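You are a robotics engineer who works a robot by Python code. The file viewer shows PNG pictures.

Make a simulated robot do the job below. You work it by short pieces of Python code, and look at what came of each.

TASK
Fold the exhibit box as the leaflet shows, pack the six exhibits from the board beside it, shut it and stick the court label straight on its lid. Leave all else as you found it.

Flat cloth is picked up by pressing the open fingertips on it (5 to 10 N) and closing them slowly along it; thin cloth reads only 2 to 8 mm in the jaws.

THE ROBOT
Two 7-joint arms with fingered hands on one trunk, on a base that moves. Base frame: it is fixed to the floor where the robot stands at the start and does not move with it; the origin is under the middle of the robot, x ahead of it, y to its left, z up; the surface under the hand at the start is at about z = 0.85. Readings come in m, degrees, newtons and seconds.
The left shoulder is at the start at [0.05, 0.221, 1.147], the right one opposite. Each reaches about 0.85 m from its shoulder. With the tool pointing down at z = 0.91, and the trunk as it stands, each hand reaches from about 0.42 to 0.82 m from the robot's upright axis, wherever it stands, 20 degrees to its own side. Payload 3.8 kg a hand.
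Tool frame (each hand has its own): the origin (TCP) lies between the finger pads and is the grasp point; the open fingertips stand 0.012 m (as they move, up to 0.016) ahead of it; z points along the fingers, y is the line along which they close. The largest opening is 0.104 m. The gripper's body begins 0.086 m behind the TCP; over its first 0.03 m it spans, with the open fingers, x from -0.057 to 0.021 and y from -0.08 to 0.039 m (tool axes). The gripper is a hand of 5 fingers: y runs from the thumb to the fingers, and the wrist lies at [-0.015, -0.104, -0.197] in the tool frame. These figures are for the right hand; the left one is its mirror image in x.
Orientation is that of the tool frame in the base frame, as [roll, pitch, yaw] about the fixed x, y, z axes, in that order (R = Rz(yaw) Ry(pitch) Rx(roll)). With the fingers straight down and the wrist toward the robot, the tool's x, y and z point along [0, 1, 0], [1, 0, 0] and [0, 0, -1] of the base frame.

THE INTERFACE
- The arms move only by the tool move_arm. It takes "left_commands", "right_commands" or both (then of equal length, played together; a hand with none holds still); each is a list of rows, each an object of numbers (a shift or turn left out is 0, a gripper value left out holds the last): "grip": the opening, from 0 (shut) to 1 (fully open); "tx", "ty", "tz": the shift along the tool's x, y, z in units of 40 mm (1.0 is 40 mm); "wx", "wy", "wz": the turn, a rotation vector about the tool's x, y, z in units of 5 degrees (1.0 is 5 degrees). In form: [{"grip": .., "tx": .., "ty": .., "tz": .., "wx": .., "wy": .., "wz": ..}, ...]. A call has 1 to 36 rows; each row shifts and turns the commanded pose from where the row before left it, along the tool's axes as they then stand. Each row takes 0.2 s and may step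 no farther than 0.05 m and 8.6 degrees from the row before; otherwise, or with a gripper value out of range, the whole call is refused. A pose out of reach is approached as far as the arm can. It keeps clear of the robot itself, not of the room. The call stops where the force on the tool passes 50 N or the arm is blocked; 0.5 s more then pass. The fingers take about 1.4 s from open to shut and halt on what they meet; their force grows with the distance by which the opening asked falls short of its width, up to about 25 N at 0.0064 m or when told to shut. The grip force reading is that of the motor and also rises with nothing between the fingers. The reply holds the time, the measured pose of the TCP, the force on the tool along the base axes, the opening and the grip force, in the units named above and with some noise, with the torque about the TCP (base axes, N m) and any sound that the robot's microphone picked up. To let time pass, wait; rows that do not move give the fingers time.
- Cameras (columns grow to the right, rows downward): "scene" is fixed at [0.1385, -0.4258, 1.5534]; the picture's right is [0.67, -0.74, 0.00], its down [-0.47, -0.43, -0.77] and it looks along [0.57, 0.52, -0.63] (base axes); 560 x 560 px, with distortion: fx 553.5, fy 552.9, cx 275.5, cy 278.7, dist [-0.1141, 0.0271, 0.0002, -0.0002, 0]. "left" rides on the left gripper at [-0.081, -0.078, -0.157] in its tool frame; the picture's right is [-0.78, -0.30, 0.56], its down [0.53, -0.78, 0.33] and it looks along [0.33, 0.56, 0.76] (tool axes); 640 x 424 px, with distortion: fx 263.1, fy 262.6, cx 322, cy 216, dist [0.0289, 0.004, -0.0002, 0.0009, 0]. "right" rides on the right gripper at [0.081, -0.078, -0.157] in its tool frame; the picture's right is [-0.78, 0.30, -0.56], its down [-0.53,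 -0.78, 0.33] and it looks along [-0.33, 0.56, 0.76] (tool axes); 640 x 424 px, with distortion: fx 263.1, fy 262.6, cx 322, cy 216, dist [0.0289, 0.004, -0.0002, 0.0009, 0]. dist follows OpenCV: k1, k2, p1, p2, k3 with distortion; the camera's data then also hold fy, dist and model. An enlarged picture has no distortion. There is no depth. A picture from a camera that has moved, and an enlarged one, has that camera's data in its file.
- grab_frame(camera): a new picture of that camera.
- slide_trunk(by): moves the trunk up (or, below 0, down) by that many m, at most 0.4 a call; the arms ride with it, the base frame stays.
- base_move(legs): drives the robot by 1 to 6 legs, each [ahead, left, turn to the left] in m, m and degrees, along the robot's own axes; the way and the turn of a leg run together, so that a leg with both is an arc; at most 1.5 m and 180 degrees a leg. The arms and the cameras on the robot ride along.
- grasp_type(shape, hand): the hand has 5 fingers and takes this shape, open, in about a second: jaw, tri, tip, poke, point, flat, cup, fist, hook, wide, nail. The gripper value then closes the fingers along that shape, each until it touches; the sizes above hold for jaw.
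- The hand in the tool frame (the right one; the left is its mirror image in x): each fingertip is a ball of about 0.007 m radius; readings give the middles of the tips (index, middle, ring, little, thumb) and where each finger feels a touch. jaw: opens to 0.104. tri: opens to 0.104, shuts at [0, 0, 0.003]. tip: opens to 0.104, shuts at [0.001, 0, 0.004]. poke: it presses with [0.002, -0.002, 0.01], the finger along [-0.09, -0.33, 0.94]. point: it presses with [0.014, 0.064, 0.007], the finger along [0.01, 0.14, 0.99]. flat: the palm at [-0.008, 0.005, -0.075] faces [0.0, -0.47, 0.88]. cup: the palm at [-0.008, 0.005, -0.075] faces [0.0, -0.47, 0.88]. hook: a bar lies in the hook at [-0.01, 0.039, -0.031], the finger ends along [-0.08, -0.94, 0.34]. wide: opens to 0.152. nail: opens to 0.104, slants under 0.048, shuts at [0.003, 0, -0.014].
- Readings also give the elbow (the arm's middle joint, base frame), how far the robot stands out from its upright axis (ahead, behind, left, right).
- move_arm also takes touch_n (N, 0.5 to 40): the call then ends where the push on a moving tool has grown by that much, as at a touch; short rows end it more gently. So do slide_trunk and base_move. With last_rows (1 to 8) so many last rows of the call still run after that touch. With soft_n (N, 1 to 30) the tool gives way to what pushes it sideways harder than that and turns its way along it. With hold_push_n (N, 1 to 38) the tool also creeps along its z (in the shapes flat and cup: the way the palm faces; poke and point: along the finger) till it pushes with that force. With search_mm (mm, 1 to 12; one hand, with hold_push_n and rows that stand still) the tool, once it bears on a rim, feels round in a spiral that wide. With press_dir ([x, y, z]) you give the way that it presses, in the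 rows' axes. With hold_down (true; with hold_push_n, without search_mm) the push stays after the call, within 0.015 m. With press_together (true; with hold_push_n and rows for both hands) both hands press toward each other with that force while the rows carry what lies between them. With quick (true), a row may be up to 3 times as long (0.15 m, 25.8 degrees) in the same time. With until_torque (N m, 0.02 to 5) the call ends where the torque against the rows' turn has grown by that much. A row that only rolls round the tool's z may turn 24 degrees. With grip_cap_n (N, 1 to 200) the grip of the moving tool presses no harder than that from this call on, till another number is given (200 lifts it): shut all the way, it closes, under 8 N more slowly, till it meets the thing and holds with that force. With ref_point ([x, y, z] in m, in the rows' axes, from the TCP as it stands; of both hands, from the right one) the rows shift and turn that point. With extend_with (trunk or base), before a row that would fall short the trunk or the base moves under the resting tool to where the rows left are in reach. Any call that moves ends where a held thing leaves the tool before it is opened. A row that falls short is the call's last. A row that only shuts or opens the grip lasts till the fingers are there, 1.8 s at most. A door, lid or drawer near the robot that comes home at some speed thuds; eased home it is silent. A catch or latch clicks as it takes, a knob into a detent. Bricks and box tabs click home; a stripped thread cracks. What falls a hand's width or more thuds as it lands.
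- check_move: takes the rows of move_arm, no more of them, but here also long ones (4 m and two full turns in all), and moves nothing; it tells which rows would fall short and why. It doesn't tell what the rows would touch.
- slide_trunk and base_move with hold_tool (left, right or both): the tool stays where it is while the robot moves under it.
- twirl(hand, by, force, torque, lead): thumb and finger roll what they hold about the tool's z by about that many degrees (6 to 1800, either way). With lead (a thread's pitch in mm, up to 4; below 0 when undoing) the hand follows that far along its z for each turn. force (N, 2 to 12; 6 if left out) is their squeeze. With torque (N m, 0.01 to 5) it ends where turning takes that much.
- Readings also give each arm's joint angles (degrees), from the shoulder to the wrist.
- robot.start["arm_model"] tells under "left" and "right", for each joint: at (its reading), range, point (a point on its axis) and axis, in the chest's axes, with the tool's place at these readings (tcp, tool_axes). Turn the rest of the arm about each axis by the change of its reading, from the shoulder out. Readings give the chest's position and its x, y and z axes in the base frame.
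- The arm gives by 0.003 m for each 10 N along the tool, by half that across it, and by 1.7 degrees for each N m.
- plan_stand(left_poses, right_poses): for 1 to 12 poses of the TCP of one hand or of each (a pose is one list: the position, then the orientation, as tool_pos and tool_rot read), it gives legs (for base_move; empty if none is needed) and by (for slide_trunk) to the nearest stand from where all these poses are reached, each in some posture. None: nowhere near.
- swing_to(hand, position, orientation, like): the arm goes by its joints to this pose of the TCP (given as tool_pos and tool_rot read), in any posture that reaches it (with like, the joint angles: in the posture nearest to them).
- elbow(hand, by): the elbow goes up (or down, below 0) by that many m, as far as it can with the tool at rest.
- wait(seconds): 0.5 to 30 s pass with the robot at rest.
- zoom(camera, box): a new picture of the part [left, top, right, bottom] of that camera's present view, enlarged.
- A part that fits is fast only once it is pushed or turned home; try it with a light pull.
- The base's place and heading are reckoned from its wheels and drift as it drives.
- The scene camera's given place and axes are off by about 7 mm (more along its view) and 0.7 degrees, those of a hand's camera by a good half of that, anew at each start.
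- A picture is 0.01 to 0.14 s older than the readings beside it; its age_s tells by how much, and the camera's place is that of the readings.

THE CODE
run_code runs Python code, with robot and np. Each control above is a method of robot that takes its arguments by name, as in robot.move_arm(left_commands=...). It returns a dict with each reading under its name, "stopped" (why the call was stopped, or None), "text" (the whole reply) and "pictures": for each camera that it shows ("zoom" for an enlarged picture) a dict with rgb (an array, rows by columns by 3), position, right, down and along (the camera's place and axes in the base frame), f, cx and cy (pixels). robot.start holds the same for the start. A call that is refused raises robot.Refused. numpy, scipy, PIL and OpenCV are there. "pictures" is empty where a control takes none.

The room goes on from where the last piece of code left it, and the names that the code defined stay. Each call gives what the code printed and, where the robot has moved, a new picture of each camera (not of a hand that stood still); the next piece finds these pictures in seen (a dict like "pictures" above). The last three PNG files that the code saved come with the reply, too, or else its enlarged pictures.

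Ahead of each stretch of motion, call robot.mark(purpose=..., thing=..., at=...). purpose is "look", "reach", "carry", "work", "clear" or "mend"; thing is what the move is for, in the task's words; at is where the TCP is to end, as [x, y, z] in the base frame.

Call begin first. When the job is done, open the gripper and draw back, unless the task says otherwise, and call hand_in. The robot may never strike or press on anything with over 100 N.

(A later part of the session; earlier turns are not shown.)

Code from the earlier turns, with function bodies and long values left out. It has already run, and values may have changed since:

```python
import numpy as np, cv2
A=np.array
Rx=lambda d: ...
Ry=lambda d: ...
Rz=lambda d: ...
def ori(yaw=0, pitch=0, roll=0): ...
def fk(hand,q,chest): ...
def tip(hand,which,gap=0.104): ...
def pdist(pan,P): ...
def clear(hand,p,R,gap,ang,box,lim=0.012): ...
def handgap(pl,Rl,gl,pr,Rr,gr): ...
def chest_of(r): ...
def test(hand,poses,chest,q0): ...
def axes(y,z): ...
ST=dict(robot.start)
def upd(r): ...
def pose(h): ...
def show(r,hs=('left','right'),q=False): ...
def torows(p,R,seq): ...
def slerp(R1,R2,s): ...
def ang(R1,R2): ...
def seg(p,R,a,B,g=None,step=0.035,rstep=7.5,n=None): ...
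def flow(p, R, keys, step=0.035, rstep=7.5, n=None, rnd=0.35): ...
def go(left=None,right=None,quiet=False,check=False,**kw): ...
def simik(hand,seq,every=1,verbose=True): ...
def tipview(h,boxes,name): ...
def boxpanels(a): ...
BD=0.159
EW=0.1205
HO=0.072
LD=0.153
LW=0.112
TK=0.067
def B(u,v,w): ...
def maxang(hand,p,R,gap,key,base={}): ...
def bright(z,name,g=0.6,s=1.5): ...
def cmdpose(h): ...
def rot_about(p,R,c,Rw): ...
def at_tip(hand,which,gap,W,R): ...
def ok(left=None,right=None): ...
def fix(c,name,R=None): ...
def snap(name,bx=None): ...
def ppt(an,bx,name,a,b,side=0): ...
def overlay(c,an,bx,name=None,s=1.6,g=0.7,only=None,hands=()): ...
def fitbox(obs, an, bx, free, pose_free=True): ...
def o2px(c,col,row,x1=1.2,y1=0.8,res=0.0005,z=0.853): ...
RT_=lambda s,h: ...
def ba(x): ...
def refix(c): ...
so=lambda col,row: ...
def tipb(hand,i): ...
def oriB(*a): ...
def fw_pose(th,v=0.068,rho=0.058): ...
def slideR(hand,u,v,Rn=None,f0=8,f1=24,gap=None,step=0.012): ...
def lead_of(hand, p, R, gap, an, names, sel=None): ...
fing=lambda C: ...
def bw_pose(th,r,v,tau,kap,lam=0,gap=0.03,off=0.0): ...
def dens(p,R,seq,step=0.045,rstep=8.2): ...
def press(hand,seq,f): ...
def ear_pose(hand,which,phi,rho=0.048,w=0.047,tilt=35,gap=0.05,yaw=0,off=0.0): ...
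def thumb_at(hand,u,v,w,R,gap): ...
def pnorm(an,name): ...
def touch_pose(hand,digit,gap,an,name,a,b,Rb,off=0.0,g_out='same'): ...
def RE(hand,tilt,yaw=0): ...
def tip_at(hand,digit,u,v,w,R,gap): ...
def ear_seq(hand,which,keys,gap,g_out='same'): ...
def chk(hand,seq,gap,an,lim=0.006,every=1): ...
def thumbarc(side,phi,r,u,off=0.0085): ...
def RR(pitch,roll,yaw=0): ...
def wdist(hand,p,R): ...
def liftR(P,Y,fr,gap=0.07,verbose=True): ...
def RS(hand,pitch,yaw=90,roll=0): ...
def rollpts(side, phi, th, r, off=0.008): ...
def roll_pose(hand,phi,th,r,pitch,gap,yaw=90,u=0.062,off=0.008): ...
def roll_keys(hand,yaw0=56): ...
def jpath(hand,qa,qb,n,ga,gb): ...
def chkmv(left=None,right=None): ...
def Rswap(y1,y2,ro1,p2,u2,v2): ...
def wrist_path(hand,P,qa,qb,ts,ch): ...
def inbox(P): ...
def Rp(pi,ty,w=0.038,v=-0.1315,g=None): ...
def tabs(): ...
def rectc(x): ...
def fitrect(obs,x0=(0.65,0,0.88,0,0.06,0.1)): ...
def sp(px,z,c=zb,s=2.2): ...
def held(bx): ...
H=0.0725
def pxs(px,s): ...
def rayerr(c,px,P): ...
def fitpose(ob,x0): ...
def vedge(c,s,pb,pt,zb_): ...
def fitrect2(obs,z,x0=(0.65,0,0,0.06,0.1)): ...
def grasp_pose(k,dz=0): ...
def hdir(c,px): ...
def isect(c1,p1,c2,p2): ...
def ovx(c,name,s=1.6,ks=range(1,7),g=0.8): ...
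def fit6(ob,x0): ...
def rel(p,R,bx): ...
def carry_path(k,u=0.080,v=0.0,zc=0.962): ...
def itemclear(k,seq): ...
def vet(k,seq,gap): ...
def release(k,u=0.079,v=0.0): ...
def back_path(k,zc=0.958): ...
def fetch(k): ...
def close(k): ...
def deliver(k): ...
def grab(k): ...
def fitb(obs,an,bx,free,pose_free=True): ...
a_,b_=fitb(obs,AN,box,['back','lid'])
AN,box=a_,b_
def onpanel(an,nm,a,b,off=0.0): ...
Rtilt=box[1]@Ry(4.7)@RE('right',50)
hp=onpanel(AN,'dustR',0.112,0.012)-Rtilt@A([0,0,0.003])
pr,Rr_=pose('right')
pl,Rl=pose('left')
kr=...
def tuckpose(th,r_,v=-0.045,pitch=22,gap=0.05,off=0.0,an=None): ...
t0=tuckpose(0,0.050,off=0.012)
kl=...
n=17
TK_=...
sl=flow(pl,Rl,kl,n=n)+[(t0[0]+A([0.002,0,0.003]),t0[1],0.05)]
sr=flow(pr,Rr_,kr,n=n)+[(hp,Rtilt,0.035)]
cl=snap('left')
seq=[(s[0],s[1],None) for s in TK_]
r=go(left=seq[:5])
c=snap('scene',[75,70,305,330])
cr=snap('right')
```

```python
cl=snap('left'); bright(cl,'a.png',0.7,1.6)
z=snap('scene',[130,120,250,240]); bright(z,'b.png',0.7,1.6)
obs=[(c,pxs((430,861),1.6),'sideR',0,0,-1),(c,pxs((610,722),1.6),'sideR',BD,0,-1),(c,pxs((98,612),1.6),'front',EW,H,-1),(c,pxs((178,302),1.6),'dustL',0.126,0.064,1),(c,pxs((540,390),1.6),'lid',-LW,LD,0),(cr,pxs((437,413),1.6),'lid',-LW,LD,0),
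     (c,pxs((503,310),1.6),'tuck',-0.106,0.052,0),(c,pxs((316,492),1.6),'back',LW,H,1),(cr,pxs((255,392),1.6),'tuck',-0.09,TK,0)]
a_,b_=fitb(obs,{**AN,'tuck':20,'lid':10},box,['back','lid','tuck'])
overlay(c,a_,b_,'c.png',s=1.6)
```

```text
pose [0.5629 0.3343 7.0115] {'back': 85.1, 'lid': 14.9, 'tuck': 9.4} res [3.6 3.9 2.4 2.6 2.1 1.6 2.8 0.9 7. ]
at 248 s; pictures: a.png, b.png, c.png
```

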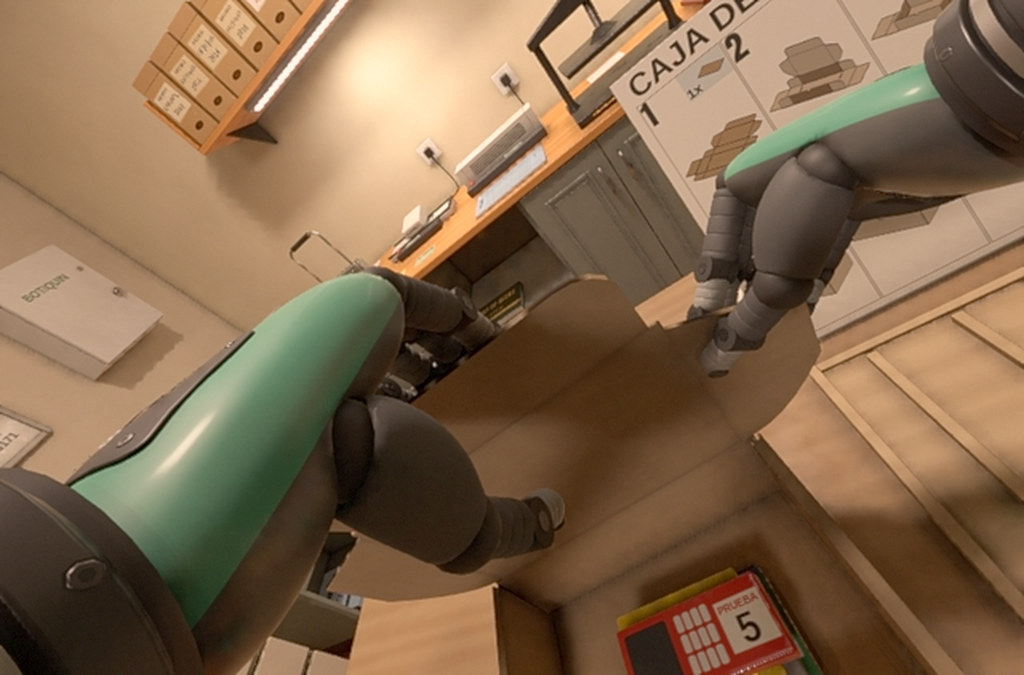

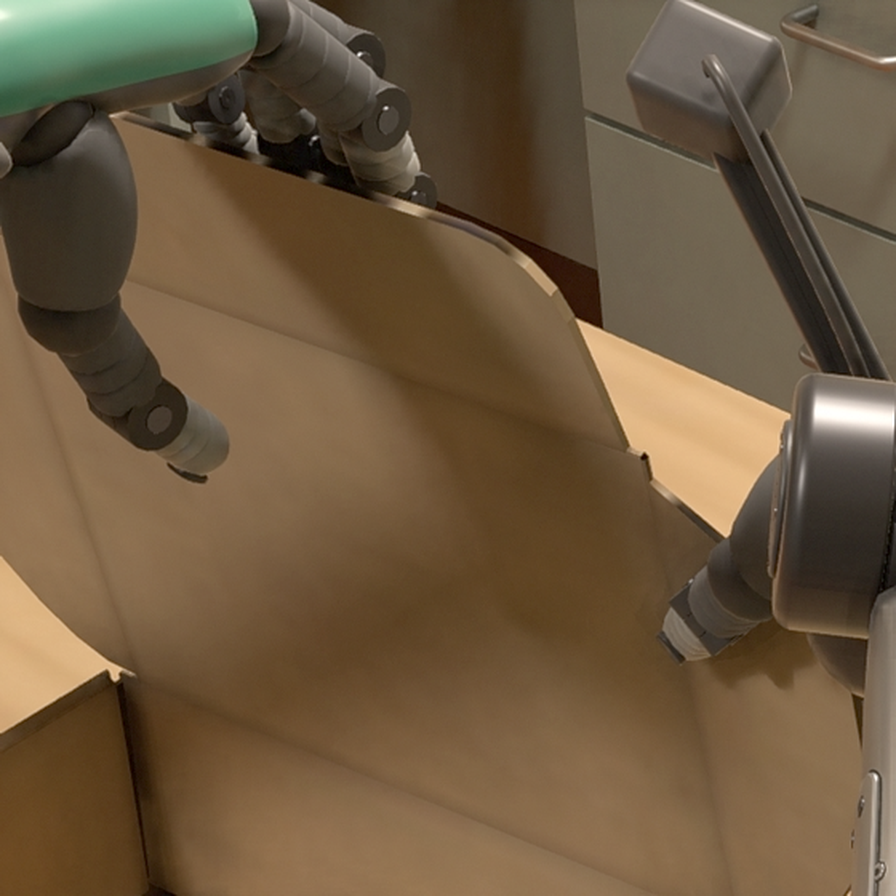

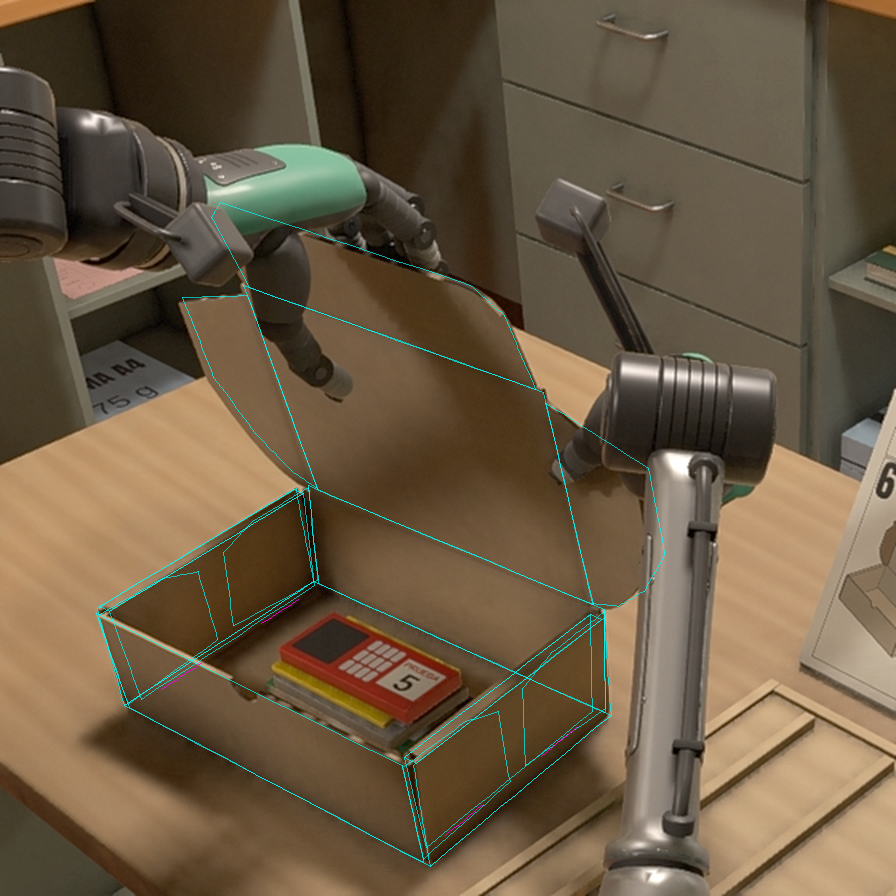

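```python
AN,box=a_,b_
print([np.round(tipb('left',i),3) for i in range(5)],np.round(inbox(onpanel(AN,'tuck',0,0)),3))
def tuckpose(th,r_,v=-0.045,pitch=22,gap=0.05,off=0.0,an=None,yaw=-4):
    an={**(an or AN),'tuck':th};return touch_pose('left','index',gap,an,'tuck',v,r_,ori(yaw,pitch),off)
seq=[tuckpose(3,0.046,-0.052,off=0.004),tuckpose(2,0.055,-0.07,off=0.005),tuckpose(8,0.057,-0.082,off=0.001)]+[tuckpose(th,r_,-0.082) for th,r_ in ((22,0.057),(35,0.056),(48,0.055))]
rp=(*pose('right'),0.003)
print([round(float(handgap(*s,*rp)),3) for s in seq],chkmv(left=seq))
r=upd(robot.move_arm(right_commands=[{'grip':0.0}],grip_cap_n=25))
r=go(left=[(s[0],s[1],None) for s in seq]);print(r.get('heard'))
c=snap('scene',[75,70,305,330]); overlay(c,{**AN,'tuck':48},box,'c.png',s=1.6)
cr=snap('right'); overlay(cr,{**AN,'tuck':48},box,'b.png',s=1.6)
```

```text
[array([ 0.131, -0.045,  0.264]), array([ 0.132, -0.027,  0.263]), array([ 0.131, -0.011,  0.267]), array([0.129, 0.005, 0.278]), array([ 0.069, -0.033,  0.238])] [ 0.139 -0.     0.224]
[0.088, 0.079, 0.078, 0.077, 0.079, 0.076] every row is in reach
t 250.4 stopped: None [('left_touch', [[-0.0064, 0.0306, 0.0072], [0.0103, 0.0279, 0.0072], None, None, None]), ('right_touch', [[0.0048, -0.0033, 0.0039], [-0.012, -0.0016, 0.0047], [-0.0294, 0.0008, 0.0009], [-0.0437, 0.0008, -0.0112], [-0.0013, -0.0061, 0.0021]])]
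  left [0.6373, 0.2698, 1.103] [158.1, 0.1, 93.1] F [5.1, 0.3, 2.7] T [0.05, -0.07, 0.06] gap 0.0519 gf 0.0 
  right [0.7264, 0.2235, 1.0368] [-173.4, -49.9, 87.4] F [-4.6, -0.7, 0.4] T [0.08, -0.32, 0.21] gap 0.0 gf 25.1 
  >> ["left joints allow a turn about the tool's z of: [230.0, -100.0]", 'stops so far: 1, the hardest at 53 N']
    left off aim [-0.1  0.8  1. ] 0.2
None
at 250 s; pictures: scene, left, c.png, b.png
```

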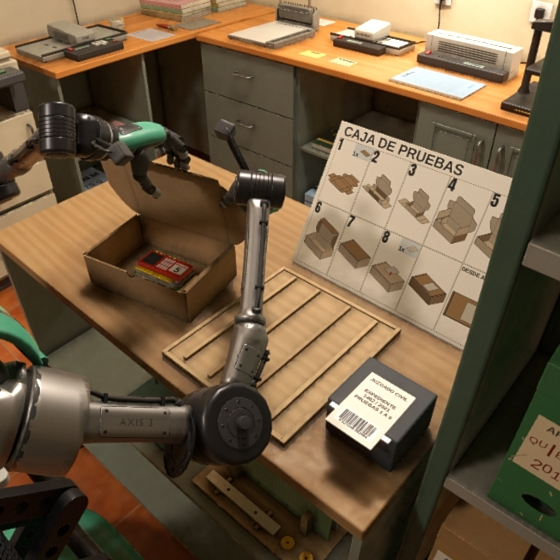

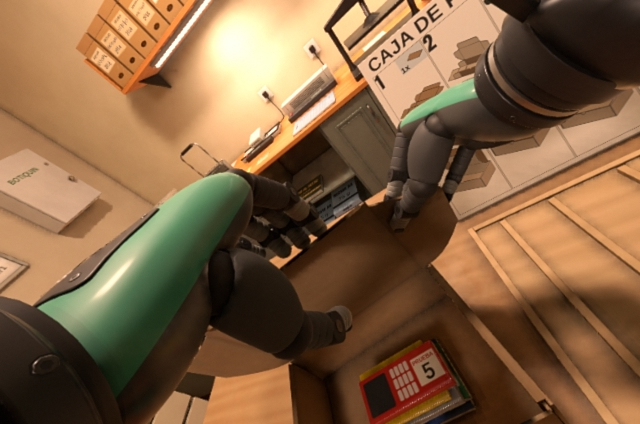

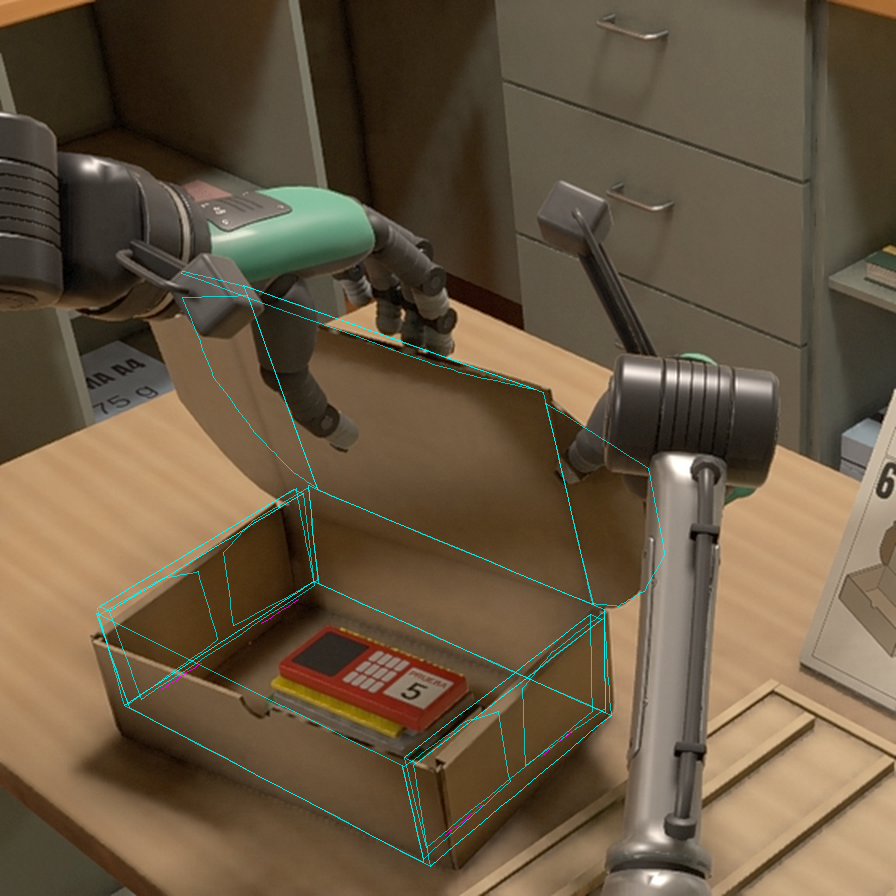

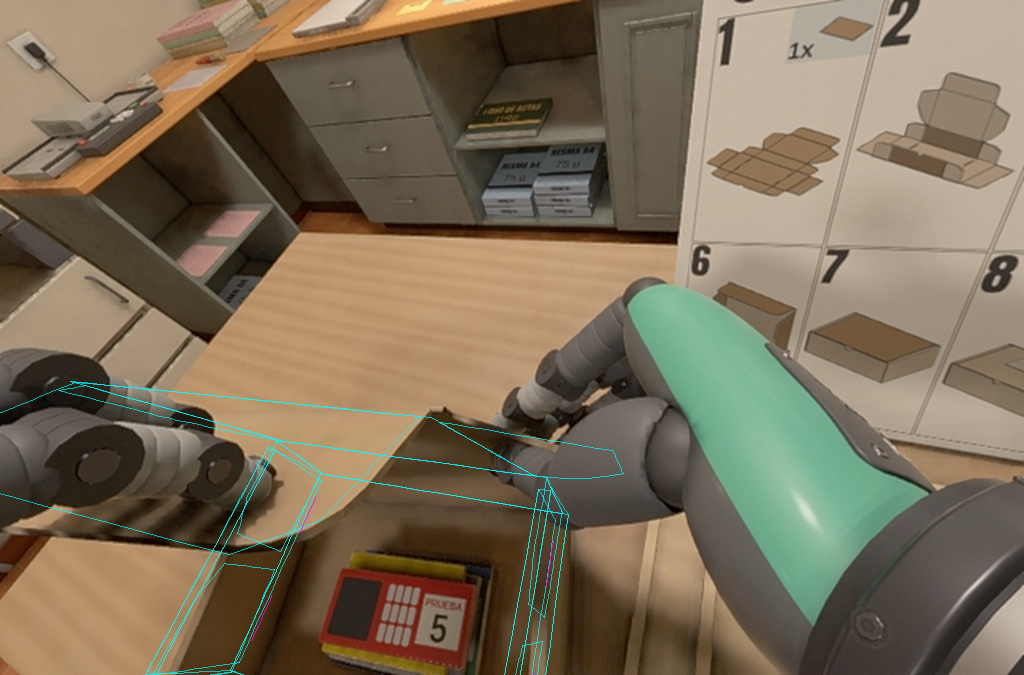

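```python
cl=snap('left')
obs=[(c,pxs((456,866),1.6),'sideR',0,0,-1),(c,pxs((612,718),1.6),'sideR',BD,0,-1),(c,pxs((92,640),1.6),'front',EW,H,-1),(c,pxs((122,733),1.6),'front',EW,0,-1),(c,pxs((150,320),1.6),'dustL',0.126,0.064,1),(c,pxs((550,392),1.6),'lid',-LW,LD,0),(cr,pxs((443,410),1.6),'lid',-LW,LD,0),
     (cr,pxs((338,512),1.6),'tuck',-0.106,0.052,0),(cr,pxs((240,548),1.6),'tuck',-0.09,TK,0),(cl,(553,411),'sideR',0,HO,-1)]
a_,b_=fitb(obs,{**AN,'tuck':45},box,['back','lid','tuck'])
overlay(c,a_,b_,'c.png',s=1.6);overlay(cl,a_,b_,'a.png',s=1.6)
AN,box=a_,b_
o,ex,ey,_=boxpanels(AN)['tuck'];print([(np.round((tipb('left',i)-o)@A([ex,ey,pnorm(AN,'tuck')]).T,4)) for i in range(4)])
o,ex,ey,_=boxpanels(AN)['dustR'];print([(np.round((tipb('right',i)-o)@A([ex,ey,pnorm(AN,'dustR')]).T,4)) for i in range(5)])
```

```text
pose [ 0.5561  0.3191 11.5249] {'back': 106.6, 'lid': -17.6, 'tuck': 55.1} res [5.5 2.4 2.8 1.1 1.6 0.7 2.  0.6 1.2 4.8]
[array([-0.0766,  0.0548, -0.0077]), array([-0.0585,  0.0531, -0.0084]), array([-0.042 ,  0.0525, -0.0116]), array([-0.0258,  0.0611, -0.0209])]
[array([ 0.1176,  0.0097, -0.0099]), array([ 0.1055,  0.0208, -0.0109]), array([ 0.0947,  0.0343, -0.0099]), array([ 0.0891,  0.0514, -0.0043]), array([0.1139, 0.0131, 0.002 ])]
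at 250 s; pictures: c.png, a.png
```

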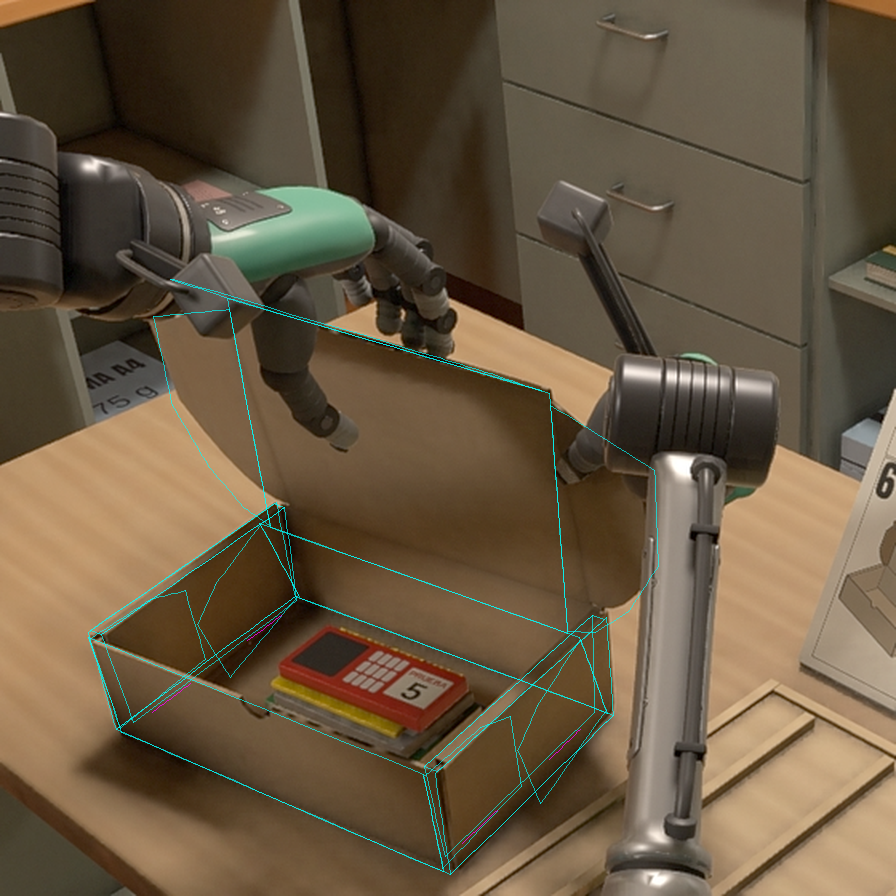

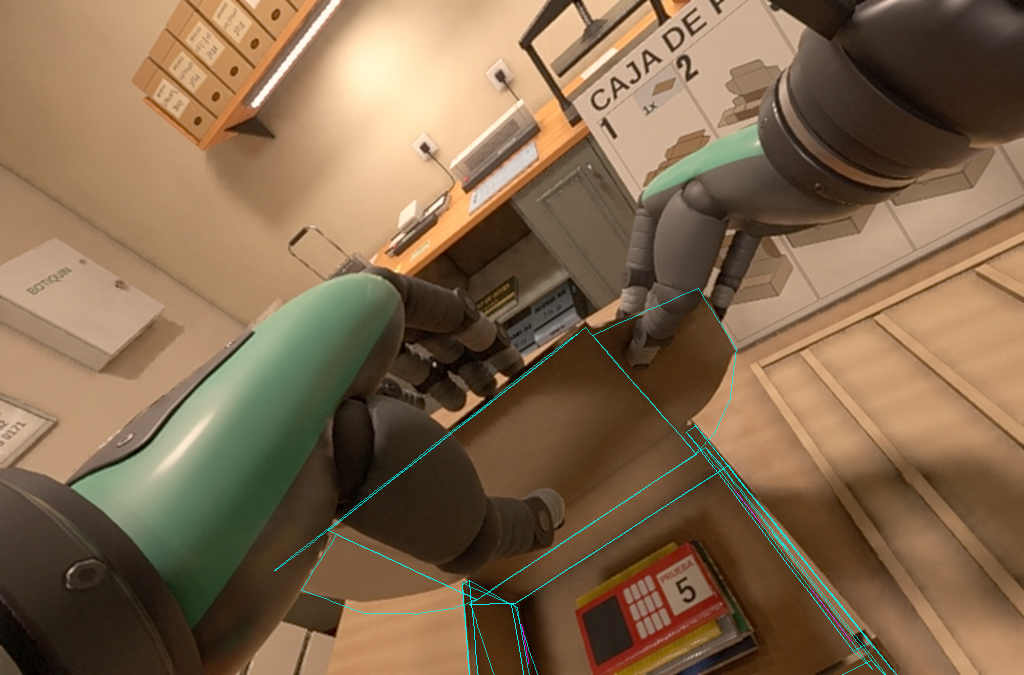

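```python
AN['back']=88;AN['lid']=10
obs2=obs+[(c,pxs((286,505),1.6),'back',LW,H,1),(cl,pxs((688,422),1.6),'back',-LW,H,1)]
a_,b_=fitb(obs2,AN,box,['lid','tuck'])
overlay(c,a_,b_,'c.png',s=1.6);overlay(cl,a_,b_,'a.png',s=1.6)
AN,box=a_,b_
o,ex,ey,_=boxpanels(AN)['tuck'];print([(np.round((tipb('left',i)-o)@A([ex,ey,pnorm(AN,'tuck')]).T,4)) for i in range(4)])
o,ex,ey,_=boxpanels(AN)['dustR'];print([(np.round((tipb('right',i)-o)@A([ex,ey,pnorm(AN,'dustR')]).T,4)) for i in range(5)])
```

```text
pose [ 0.5559  0.3171 11.8491] {'lid': 10.4, 'tuck': 44.7} res [5.9 3.2 2.4 1.8 3.7 0.4 2.5 0.4 0.3 5.4 4.6 9.5]
[array([-0.0753,  0.0529, -0.0065]), array([-0.0572,  0.0511, -0.0072]), array([-0.0407,  0.0504, -0.0105]), array([-0.0244,  0.0591, -0.0197])]
[array([ 0.1149,  0.0086, -0.0052]), array([ 0.1028,  0.0197, -0.0042]), array([ 0.0923,  0.0332, -0.0014]), array([0.0877, 0.0503, 0.0051]), array([0.1132, 0.012 , 0.0071])]
at 250 s; pictures: c.png, a.png
```

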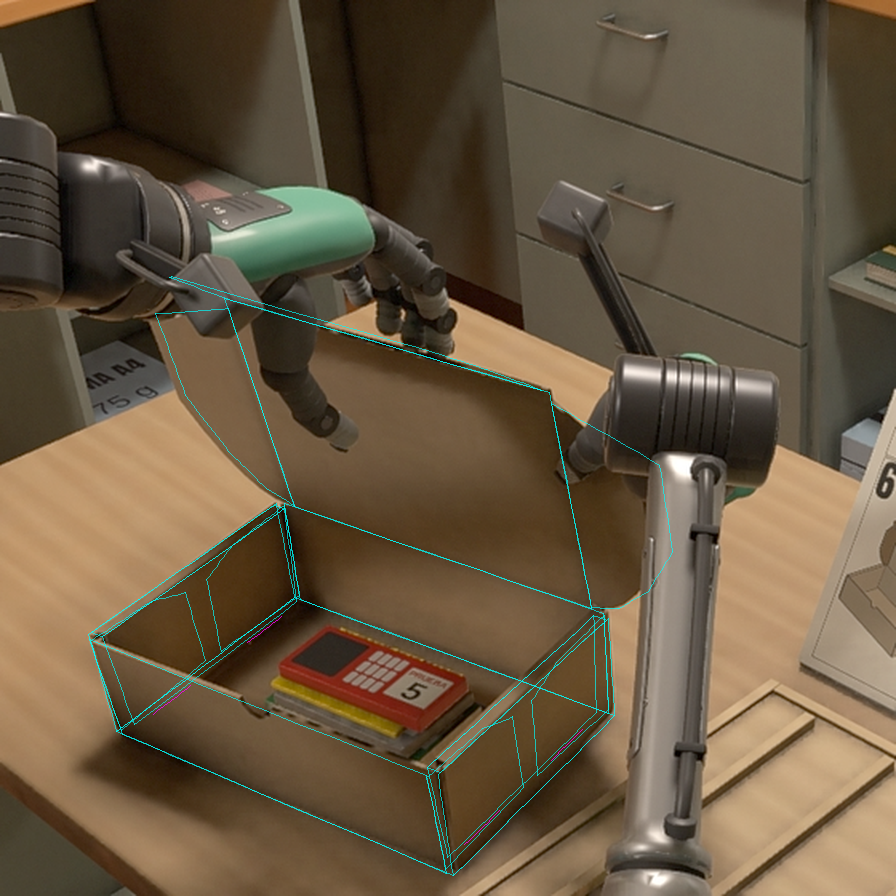

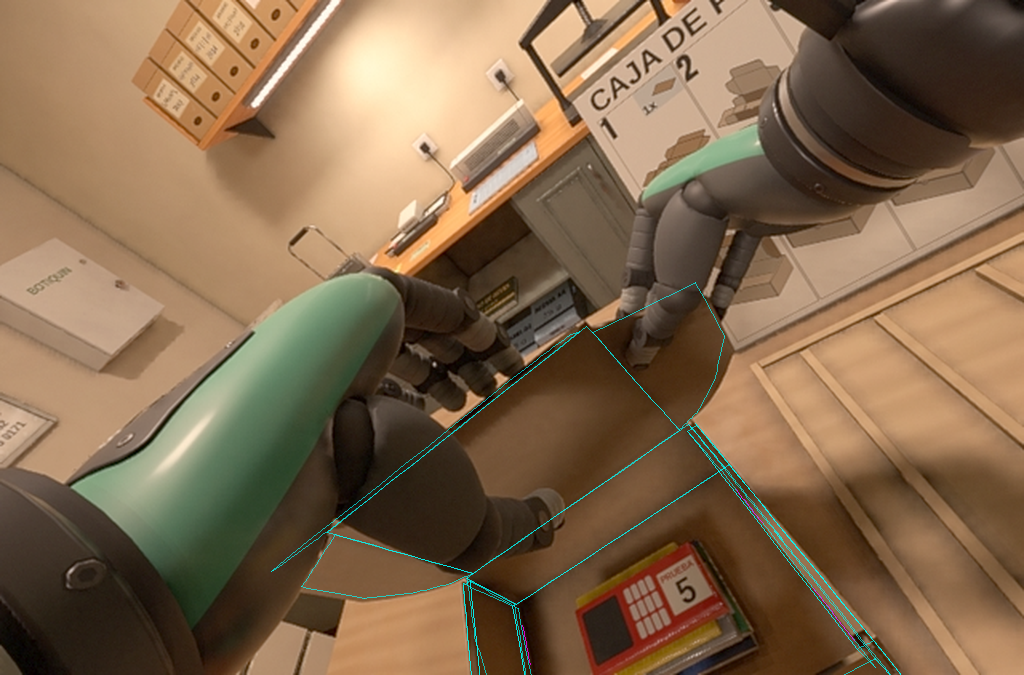

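```python
seq=[tuckpose(th,r_,-0.0753,off=-0.002,yaw=-8.7) for th,r_ in ((55,0.048),(66,0.0445),(77,0.0415),(88,0.039),(98,0.037))]
print(np.round(seq[0][0]-pose('left')[0],4),[round(float(handgap(*s,*rp)),3) for s in seq],chkmv(left=seq))
r=go(left=[(s[0],s[1],None) for s in seq]);print(r.get('heard'))
c=snap('scene',[75,70,305,330]); overlay(c,{**AN,'tuck':98},box,'c.png',s=1.6)
cr=snap('right'); overlay(cr,{**AN,'tuck':98},box,'b.png',s=1.6)
```

```text
[-0.0002 -0.0017 -0.0092] [0.072, 0.067, 0.063, 0.059, 0.056] every row is in reach
t 251.9 stopped: None [('left_touch', [None, [0.0152, 0.0313, 0.0118], None, None, None]), ('right_touch', [[0.0099, -0.0023, 0.0054], [-0.0111, -0.0003, 0.0043], [-0.0277, -0.0001, 0.0007], [-0.0434, -0.002, -0.011], [0.0023, -0.0054, 0.0019]])]
  left [0.6391, 0.269, 1.0636] [157.9, -0.3, 93.0] F [0.1, 0.4, 4.9] T [0.1, -0.16, 0.04] gap 0.0497 gf 0.1 
  right [0.7293, 0.2235, 1.0365] [-173.4, -49.8, 87.0] F [1.0, -2.1, 0.4] T [0.02, -0.17, 0.09] gap 0.0 gf 24.8 
  >> ["left joints allow a turn about the tool's z of: [240.0, -90.0]", 'stops so far: 1, the hardest at 53 N']
    left off aim [-0.6  0.3  1.3] 0.3
None
at 252 s; pictures: scene, left, c.png, b.png
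```

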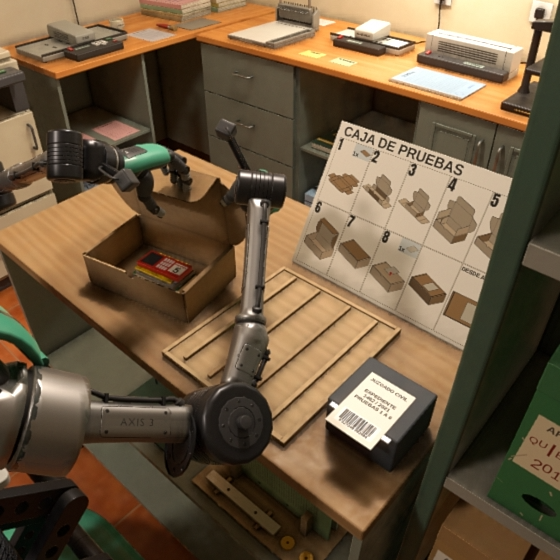

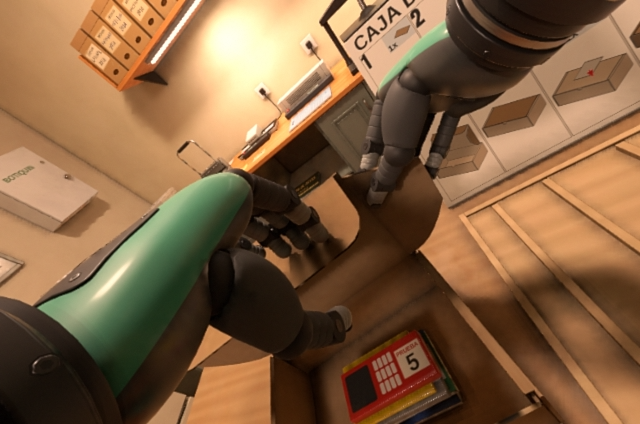

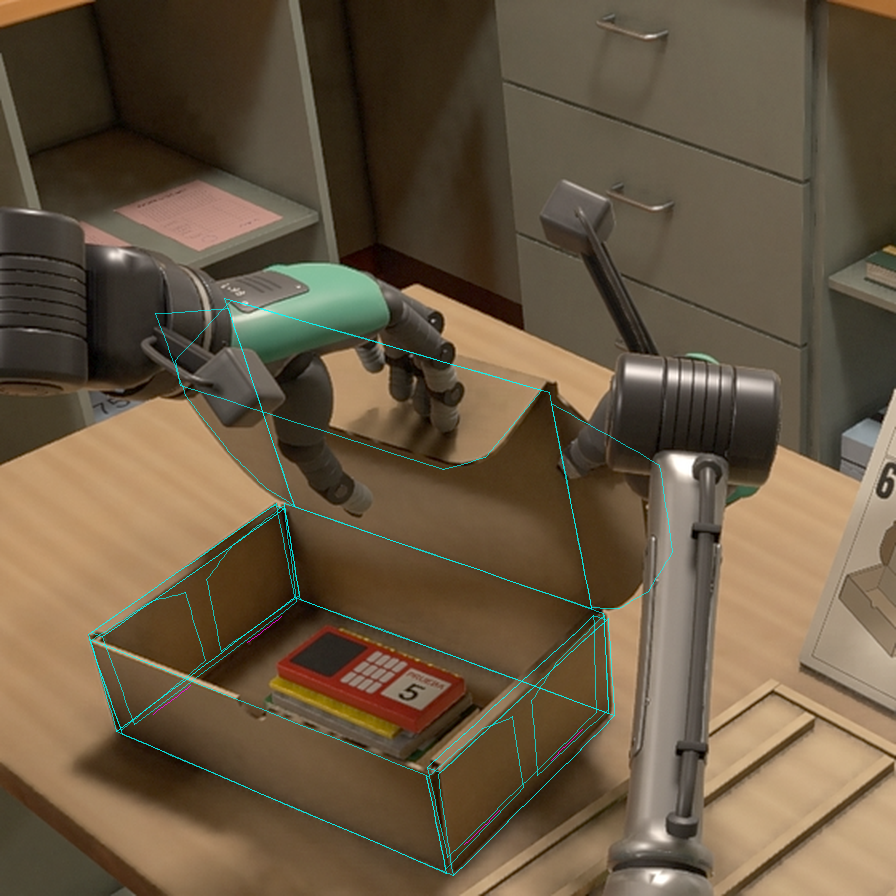

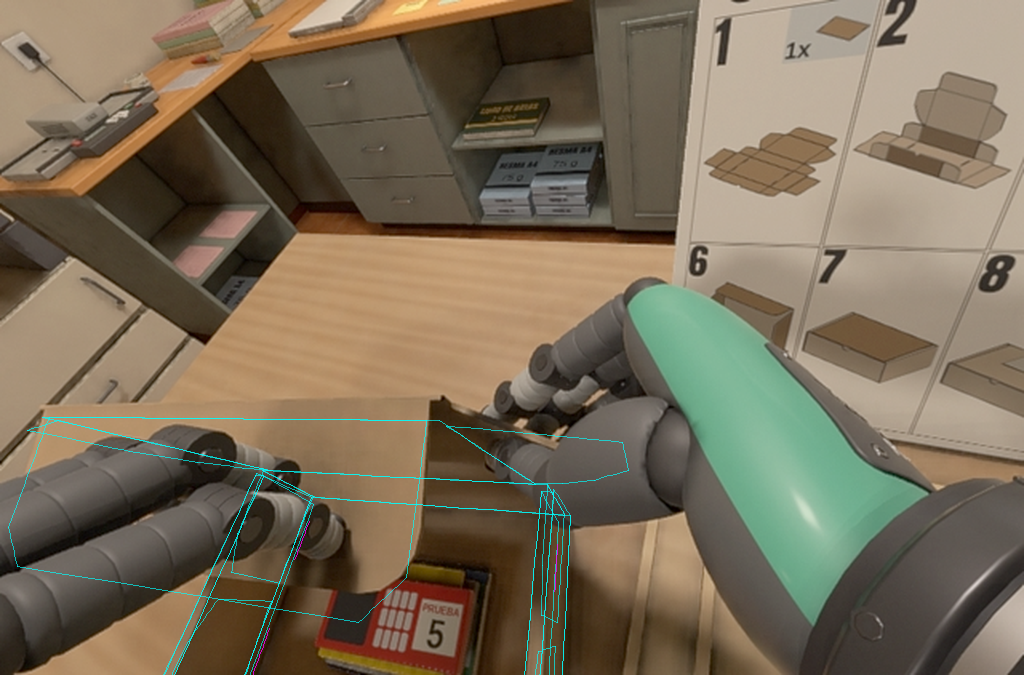

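```python
obs=[(c,pxs((453,874),1.6),'sideR',0,0,-1),(c,pxs((612,714),1.6),'sideR',BD,0,-1),(c,pxs((90,638),1.6),'front',EW,H,-1),(c,pxs((119,731),1.6),'front',EW,0,-1),(c,pxs((553,384),1.6),'lid',-LW,LD,0),(cr,pxs((443,398),1.6),'lid',-LW,LD,0),
     (cr,pxs((417,560),1.6),'tuck',-0.106,0.052,0),(cr,pxs((360,593),1.6),'tuck',-0.09,TK,0),(cr,pxs((45,408),1.6),'tuck',0.107,0,0)]
AN,box=fitb(obs,{**AN,'tuck':100},box,['lid','tuck'])
TILT=67
def dustpose(hand,phi,twist,psi=None,rotfrac=0.0,a=0.102,b=0.034,an=None,gap=0.003,back=0.0):
    s=1 if hand=='left' else -1;nm='dustL' if s>0 else 'dustR';an=dict(an or AN);l0=an['lid']
    if psi is not None:an['lid']=psi
    an[nm]=phi;lean=(an['back']+l0-90)+rotfrac*(an['lid']-l0)
    R=box[1]@Ry(-lean)@Rz(s*twist)@RE(hand,TILT)
    return (onpanel(an,nm,a,b)-R@A([0,0,0.003+back]),R,gap),an
AN['dustL']=0;AN['dustR']=0;AN['tuck']=68
steps=[(0,0,None),(10,14,None),(22,27,None),(35,38,None),(48,46,None),(61,52,None),(74,56,None),(85,58,None),(93,59,None),(93,59,18),(93,59,28),(93,59,38),(93,59,46)]
for phi,tw,psi in steps:
    out=[]
    for h in ('left','right'):
        s,an=dustpose(h,phi,tw,psi,0.5);an['dustL']=an['dustR']=phi;out.append(s)
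        print(h[0],phi,psi,round(float(wdist(h,*s[:2])),3),{k:v for k,v in clear(h,*s,an,box,0.006).items()},end=' | ')
    print(round(float(handgap(*out[0],*out[1])),3))
```

```text
pose [ 0.5569  0.3195 11.9531] {'lid': 8.6, 'tuck': 102.9} res [0.8 2.  1.9 1.5 0.6 3.3 3.4 2.  3. ]
l 0 None 0.445 {'dustL': (0, (28, 9, 0))} | r 0 None 0.538 {'dustR': (0, (-11, 9, 4))} | 0.272
l 10 None 0.393 {'dustL': (-2, (43, 9, -12))} | r 10 None 0.485 {'dustR': (-2, (-43, 9, -12))} | 0.274
l 22 None 0.351 {'dustL': (-2, (43, 9, -12))} | r 22 None 0.441 {'dustR': (-2, (-43, 9, -12))} | 0.266
l 35 None 0.324 {'dustL': (-1, (43, 9, -12))} | r 35 None 0.412 {'dustR': (-1, (-43, 9, -12))} | 0.256
l 48 None 0.312 {'dustL': (0, (-6, 9, 4))} | r 48 None 0.397 {'dustR': (0, (6, 9, 4))} | 0.244
l 61 None 0.308 {'dustL': (0, (-6, 9, 4))} | r 61 None 0.39 {'dustR': (0, (6, 9, 4))} | 0.23
l 74 None 0.31 {'dustL': (-2, (0, -18, -26))} | r 74 None 0.388 {'dustR': (-2, (0, -18, -26))} | 0.191
l 85 None 0.312 {'dustL': (-7, (0, -18, -26))} | r 85 None 0.389 {'dustR': (-7, (0, -18, -26))} | 0.164
l 93 None 0.315 {'dustL': (-9, (0, -16, -20))} | r 93 None 0.39 {'dustR': (-9, (0, -16, -20))} | 0.148
l 93 18 0.309 {'dustL': (-9, (0, -16, -20))} | r 93 18 0.381 {'dustR': (-9, (0, -16, -20))} | 0.148
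l 93 28 0.31 {'dustL': (-10, (0, -18, -26))} | r 93 28 0.378 {'dustR': (-10, (0, -18, -26))} | 0.148
l 93 38 0.319 {'dustL': (-10, (0, -18, -26))} | r 93 38 0.384 {'dustR': (-10, (0, -18, -26))} | 0.148
l 93 46 0.332 {'dustL': (-10, (0, -18, -26)), 'sideL': (6, (43, 9, -12)), 'spineL': (5, (43, 9, -12))} | r 93 46 0.393 {'dustR': (-10, (0, -18, -26)), 'sideR': (6, (-43, 9, -12)), 'spineR': (5, (-43, 9, -12))} | 0.148
at 252 s; pictures: none, as the robot has not moved
```

```python
PA,PB=0.112,0.033
pl,Rl=pose('left');pr,Rr_=pose('right')
preL=dustpose('left',0,0,a=PA,b=PB,gap=0.035,back=0.045)[0];inL=dustpose('left',0,0,a=PA,b=PB,gap=0.035)[0];inR=dustpose('right',0,0,a=PA,b=PB,gap=0.035)[0]
kl=[(pl+box[1]@A([-0.002,0.002,0.028]),Rl,0.05),(B(0.085,0.0,0.275),box[1]@Rx(-12)@ori(-5,18),0.05),(B(0.09,0.12,0.275),box[1]@Rx(-36)@ori(-2,10),0.045),(B(0.115,0.2,0.235),box[1]@Rx(-58)@ori(0,6),0.035),preL]
sl=flow(pl,Rl,kl,step=0.04)
for i,s in enumerate(sl):print(i,np.round(inbox(s[0]),3),{k:v[0] for k,v in clear('left',*s,AN,box,0.012).items()})
print(chkmv(left=sl+[inL]))
steps=[(10,14,None),(22,27,None),(35,39,None),(48,49,None),(61,57,None),(74,64,None),(85,68,None),(93,70,None),(93,70,18),(93,70,28),(93,70,38),(93,70,47)]
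SL=[];SR=[]
for phi,tw,psi in steps:
    out=[]
    for h,S in (('left',SL),('right',SR)):
        s,an=dustpose(h,phi,tw,psi,0.5,a=PA,b=PB);an['dustL']=an['dustR']=phi;out.append(s);S.append(s)
        print(h[0],phi,psi,round(float(wdist(h,*s[:2])),3),{k:v[0] for k,v in clear(h,*s,an,box,0.008).items()},np.round(inbox(s[0]+s[1]@A([0.015 if h=='left' else -0.015,-0.104,-0.197])),2),end=' | ')
    print(round(float(handgap(*out[0],*out[1])),3))
print(chkmv(left=sl+[inL]+SL,right=[inR]*(len(sl)+1)+SR))
```

```text
0 [ 0.07  -0.056  0.246] {'tuck': 7}
1 [ 0.079 -0.024  0.263] {}
2 [0.085 0.009 0.274] {}
3 [0.087 0.043 0.275] {}
4 [0.088 0.077 0.275] {}
5 [0.091 0.11  0.273] {}
6 [0.096 0.138 0.265] {}
7 [0.104 0.164 0.253] {}
8 [0.112 0.189 0.24 ] {}
9 [0.126 0.196 0.224] {}
10 [0.147 0.189 0.204] {}
every row is in reach
l 10 None 0.39 {'dustL': -2} [-0.01  0.3   0.23] | r 10 None 0.482 {'dustR': -2} [-0.01 -0.3   0.23] | 0.272
l 22 None 0.348 {'dustL': -2} [-0.05  0.26  0.23] | r 22 None 0.439 {'dustR': -2} [-0.05 -0.26  0.23] | 0.264
l 35 None 0.32 {'dustL': -2} [-0.08  0.22  0.22] | r 35 None 0.408 {'dustR': -2} [-0.08 -0.22  0.22] | 0.254
l 48 None 0.308 {'dustL': 0} [-0.09  0.18  0.22] | r 48 None 0.392 {'dustR': 0} [-0.09 -0.18  0.22] | 0.242
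l 61 None 0.308 {'dustL': 0} [-0.1   0.14  0.22] | r 61 None 0.388 {'dustR': 0} [-0.1  -0.14  0.22] | 0.197
l 74 None 0.316 {'dustL': 0} [-0.11  0.11  0.22] | r 74 None 0.391 {'dustR': 0} [-0.11 -0.11  0.22] | 0.135
l 85 None 0.325 {'dustL': -2} [-0.1   0.09  0.22] | r 85 None 0.397 {'dustR': -2} [-0.1  -0.09  0.22] | 0.095
l 93 None 0.331 {'dustL': -5} [-0.1   0.08  0.22] | r 93 None 0.401 {'dustR': -5} [-0.1  -0.08  0.22] | 0.071
l 93 18 0.323 {'dustL': -5} [-0.12  0.08  0.19] | r 93 18 0.39 {'dustR': -5} [-0.12 -0.08  0.19] | 0.071
l 93 28 0.322 {'dustL': -5} [-0.14  0.08  0.16] | r 93 28 0.385 {'dustR': -5} [-0.14 -0.08  0.16] | 0.071
l 93 38 0.329 {'dustL': -4} [-0.15  0.08  0.13] | r 93 38 0.388 {'dustR': -4} [-0.15 -0.08  0.13] | 0.071
l 93 47 0.342 {'dustL': -4, 'sideL': 8, 'spineL': 7} [-0.16  0.08  0.09] | r 93 47 0.397 {'dustR': -4, 'sideR': 8, 'spineR': 7} [-0.16 -0.08  0.09] | 0.071
every row is in reach
at 252 s; pictures: scene
```

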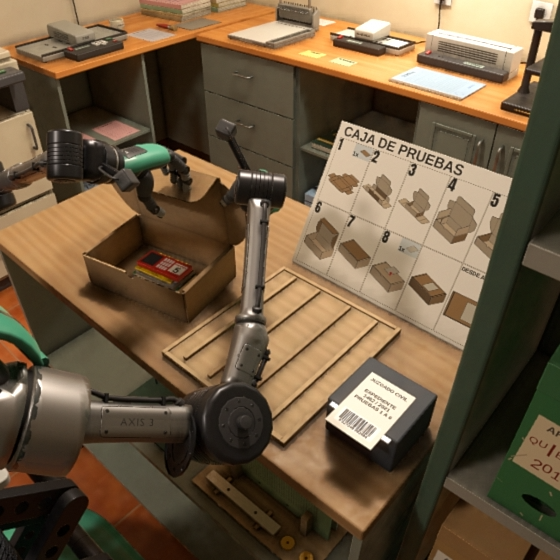

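```python
pc,Rc=cmdpose('right')
sr=[(pc,Rc,None)]*2+[(pc,Rc,0.035)]*5+seg(pc,Rc,inR[0],inR[1],0.035,n=4)
print(len(sl),len(sr),chkmv(left=sl,right=sr))
robot.mark(purpose='reach',thing='side flaps of the lid',at=inL[0].tolist())
r=go(left=sl,right=sr);print(r.get('heard'))
c=snap('scene',[75,70,305,330]); overlay(c,AN,box,'c.png',s=1.6)
cr=snap('right'); overlay(cr,AN,box,'b.png',s=1.6)
cl=snap('left'); overlay(cl,AN,box,'a.png',s=1.6)
```

```text
11 11 every row is in reach
t 254.7 stopped: None []
  left [0.6602, 0.5365, 1.0529] [164.0, 66.2, 87.0] F [-1.2, 0.0, 0.5] T [0.01, -0.01, 0.0] gap 0.0362 gf 0.1 
  right [0.7316, 0.2062, 1.0381] [164.2, -66.5, 116.5] F [-0.5, -0.7, -0.3] T [0.01, 0.0, -0.01] gap 0.0356 gf 0.0 
  >> ["left joints allow a turn about the tool's z of: [120.0, -160.0]", "right joints allow a turn about the tool's z of: [120.0, -80.0]", 'stops so far: 1, the hardest at 53 N']
    left off aim [-1.   1.5 -1. ] 0.3
    right off aim [-1.3  0.5  1.7] 0.4
None
at 255 s; pictures: scene, right, left, c.png, b.png, a.png
```

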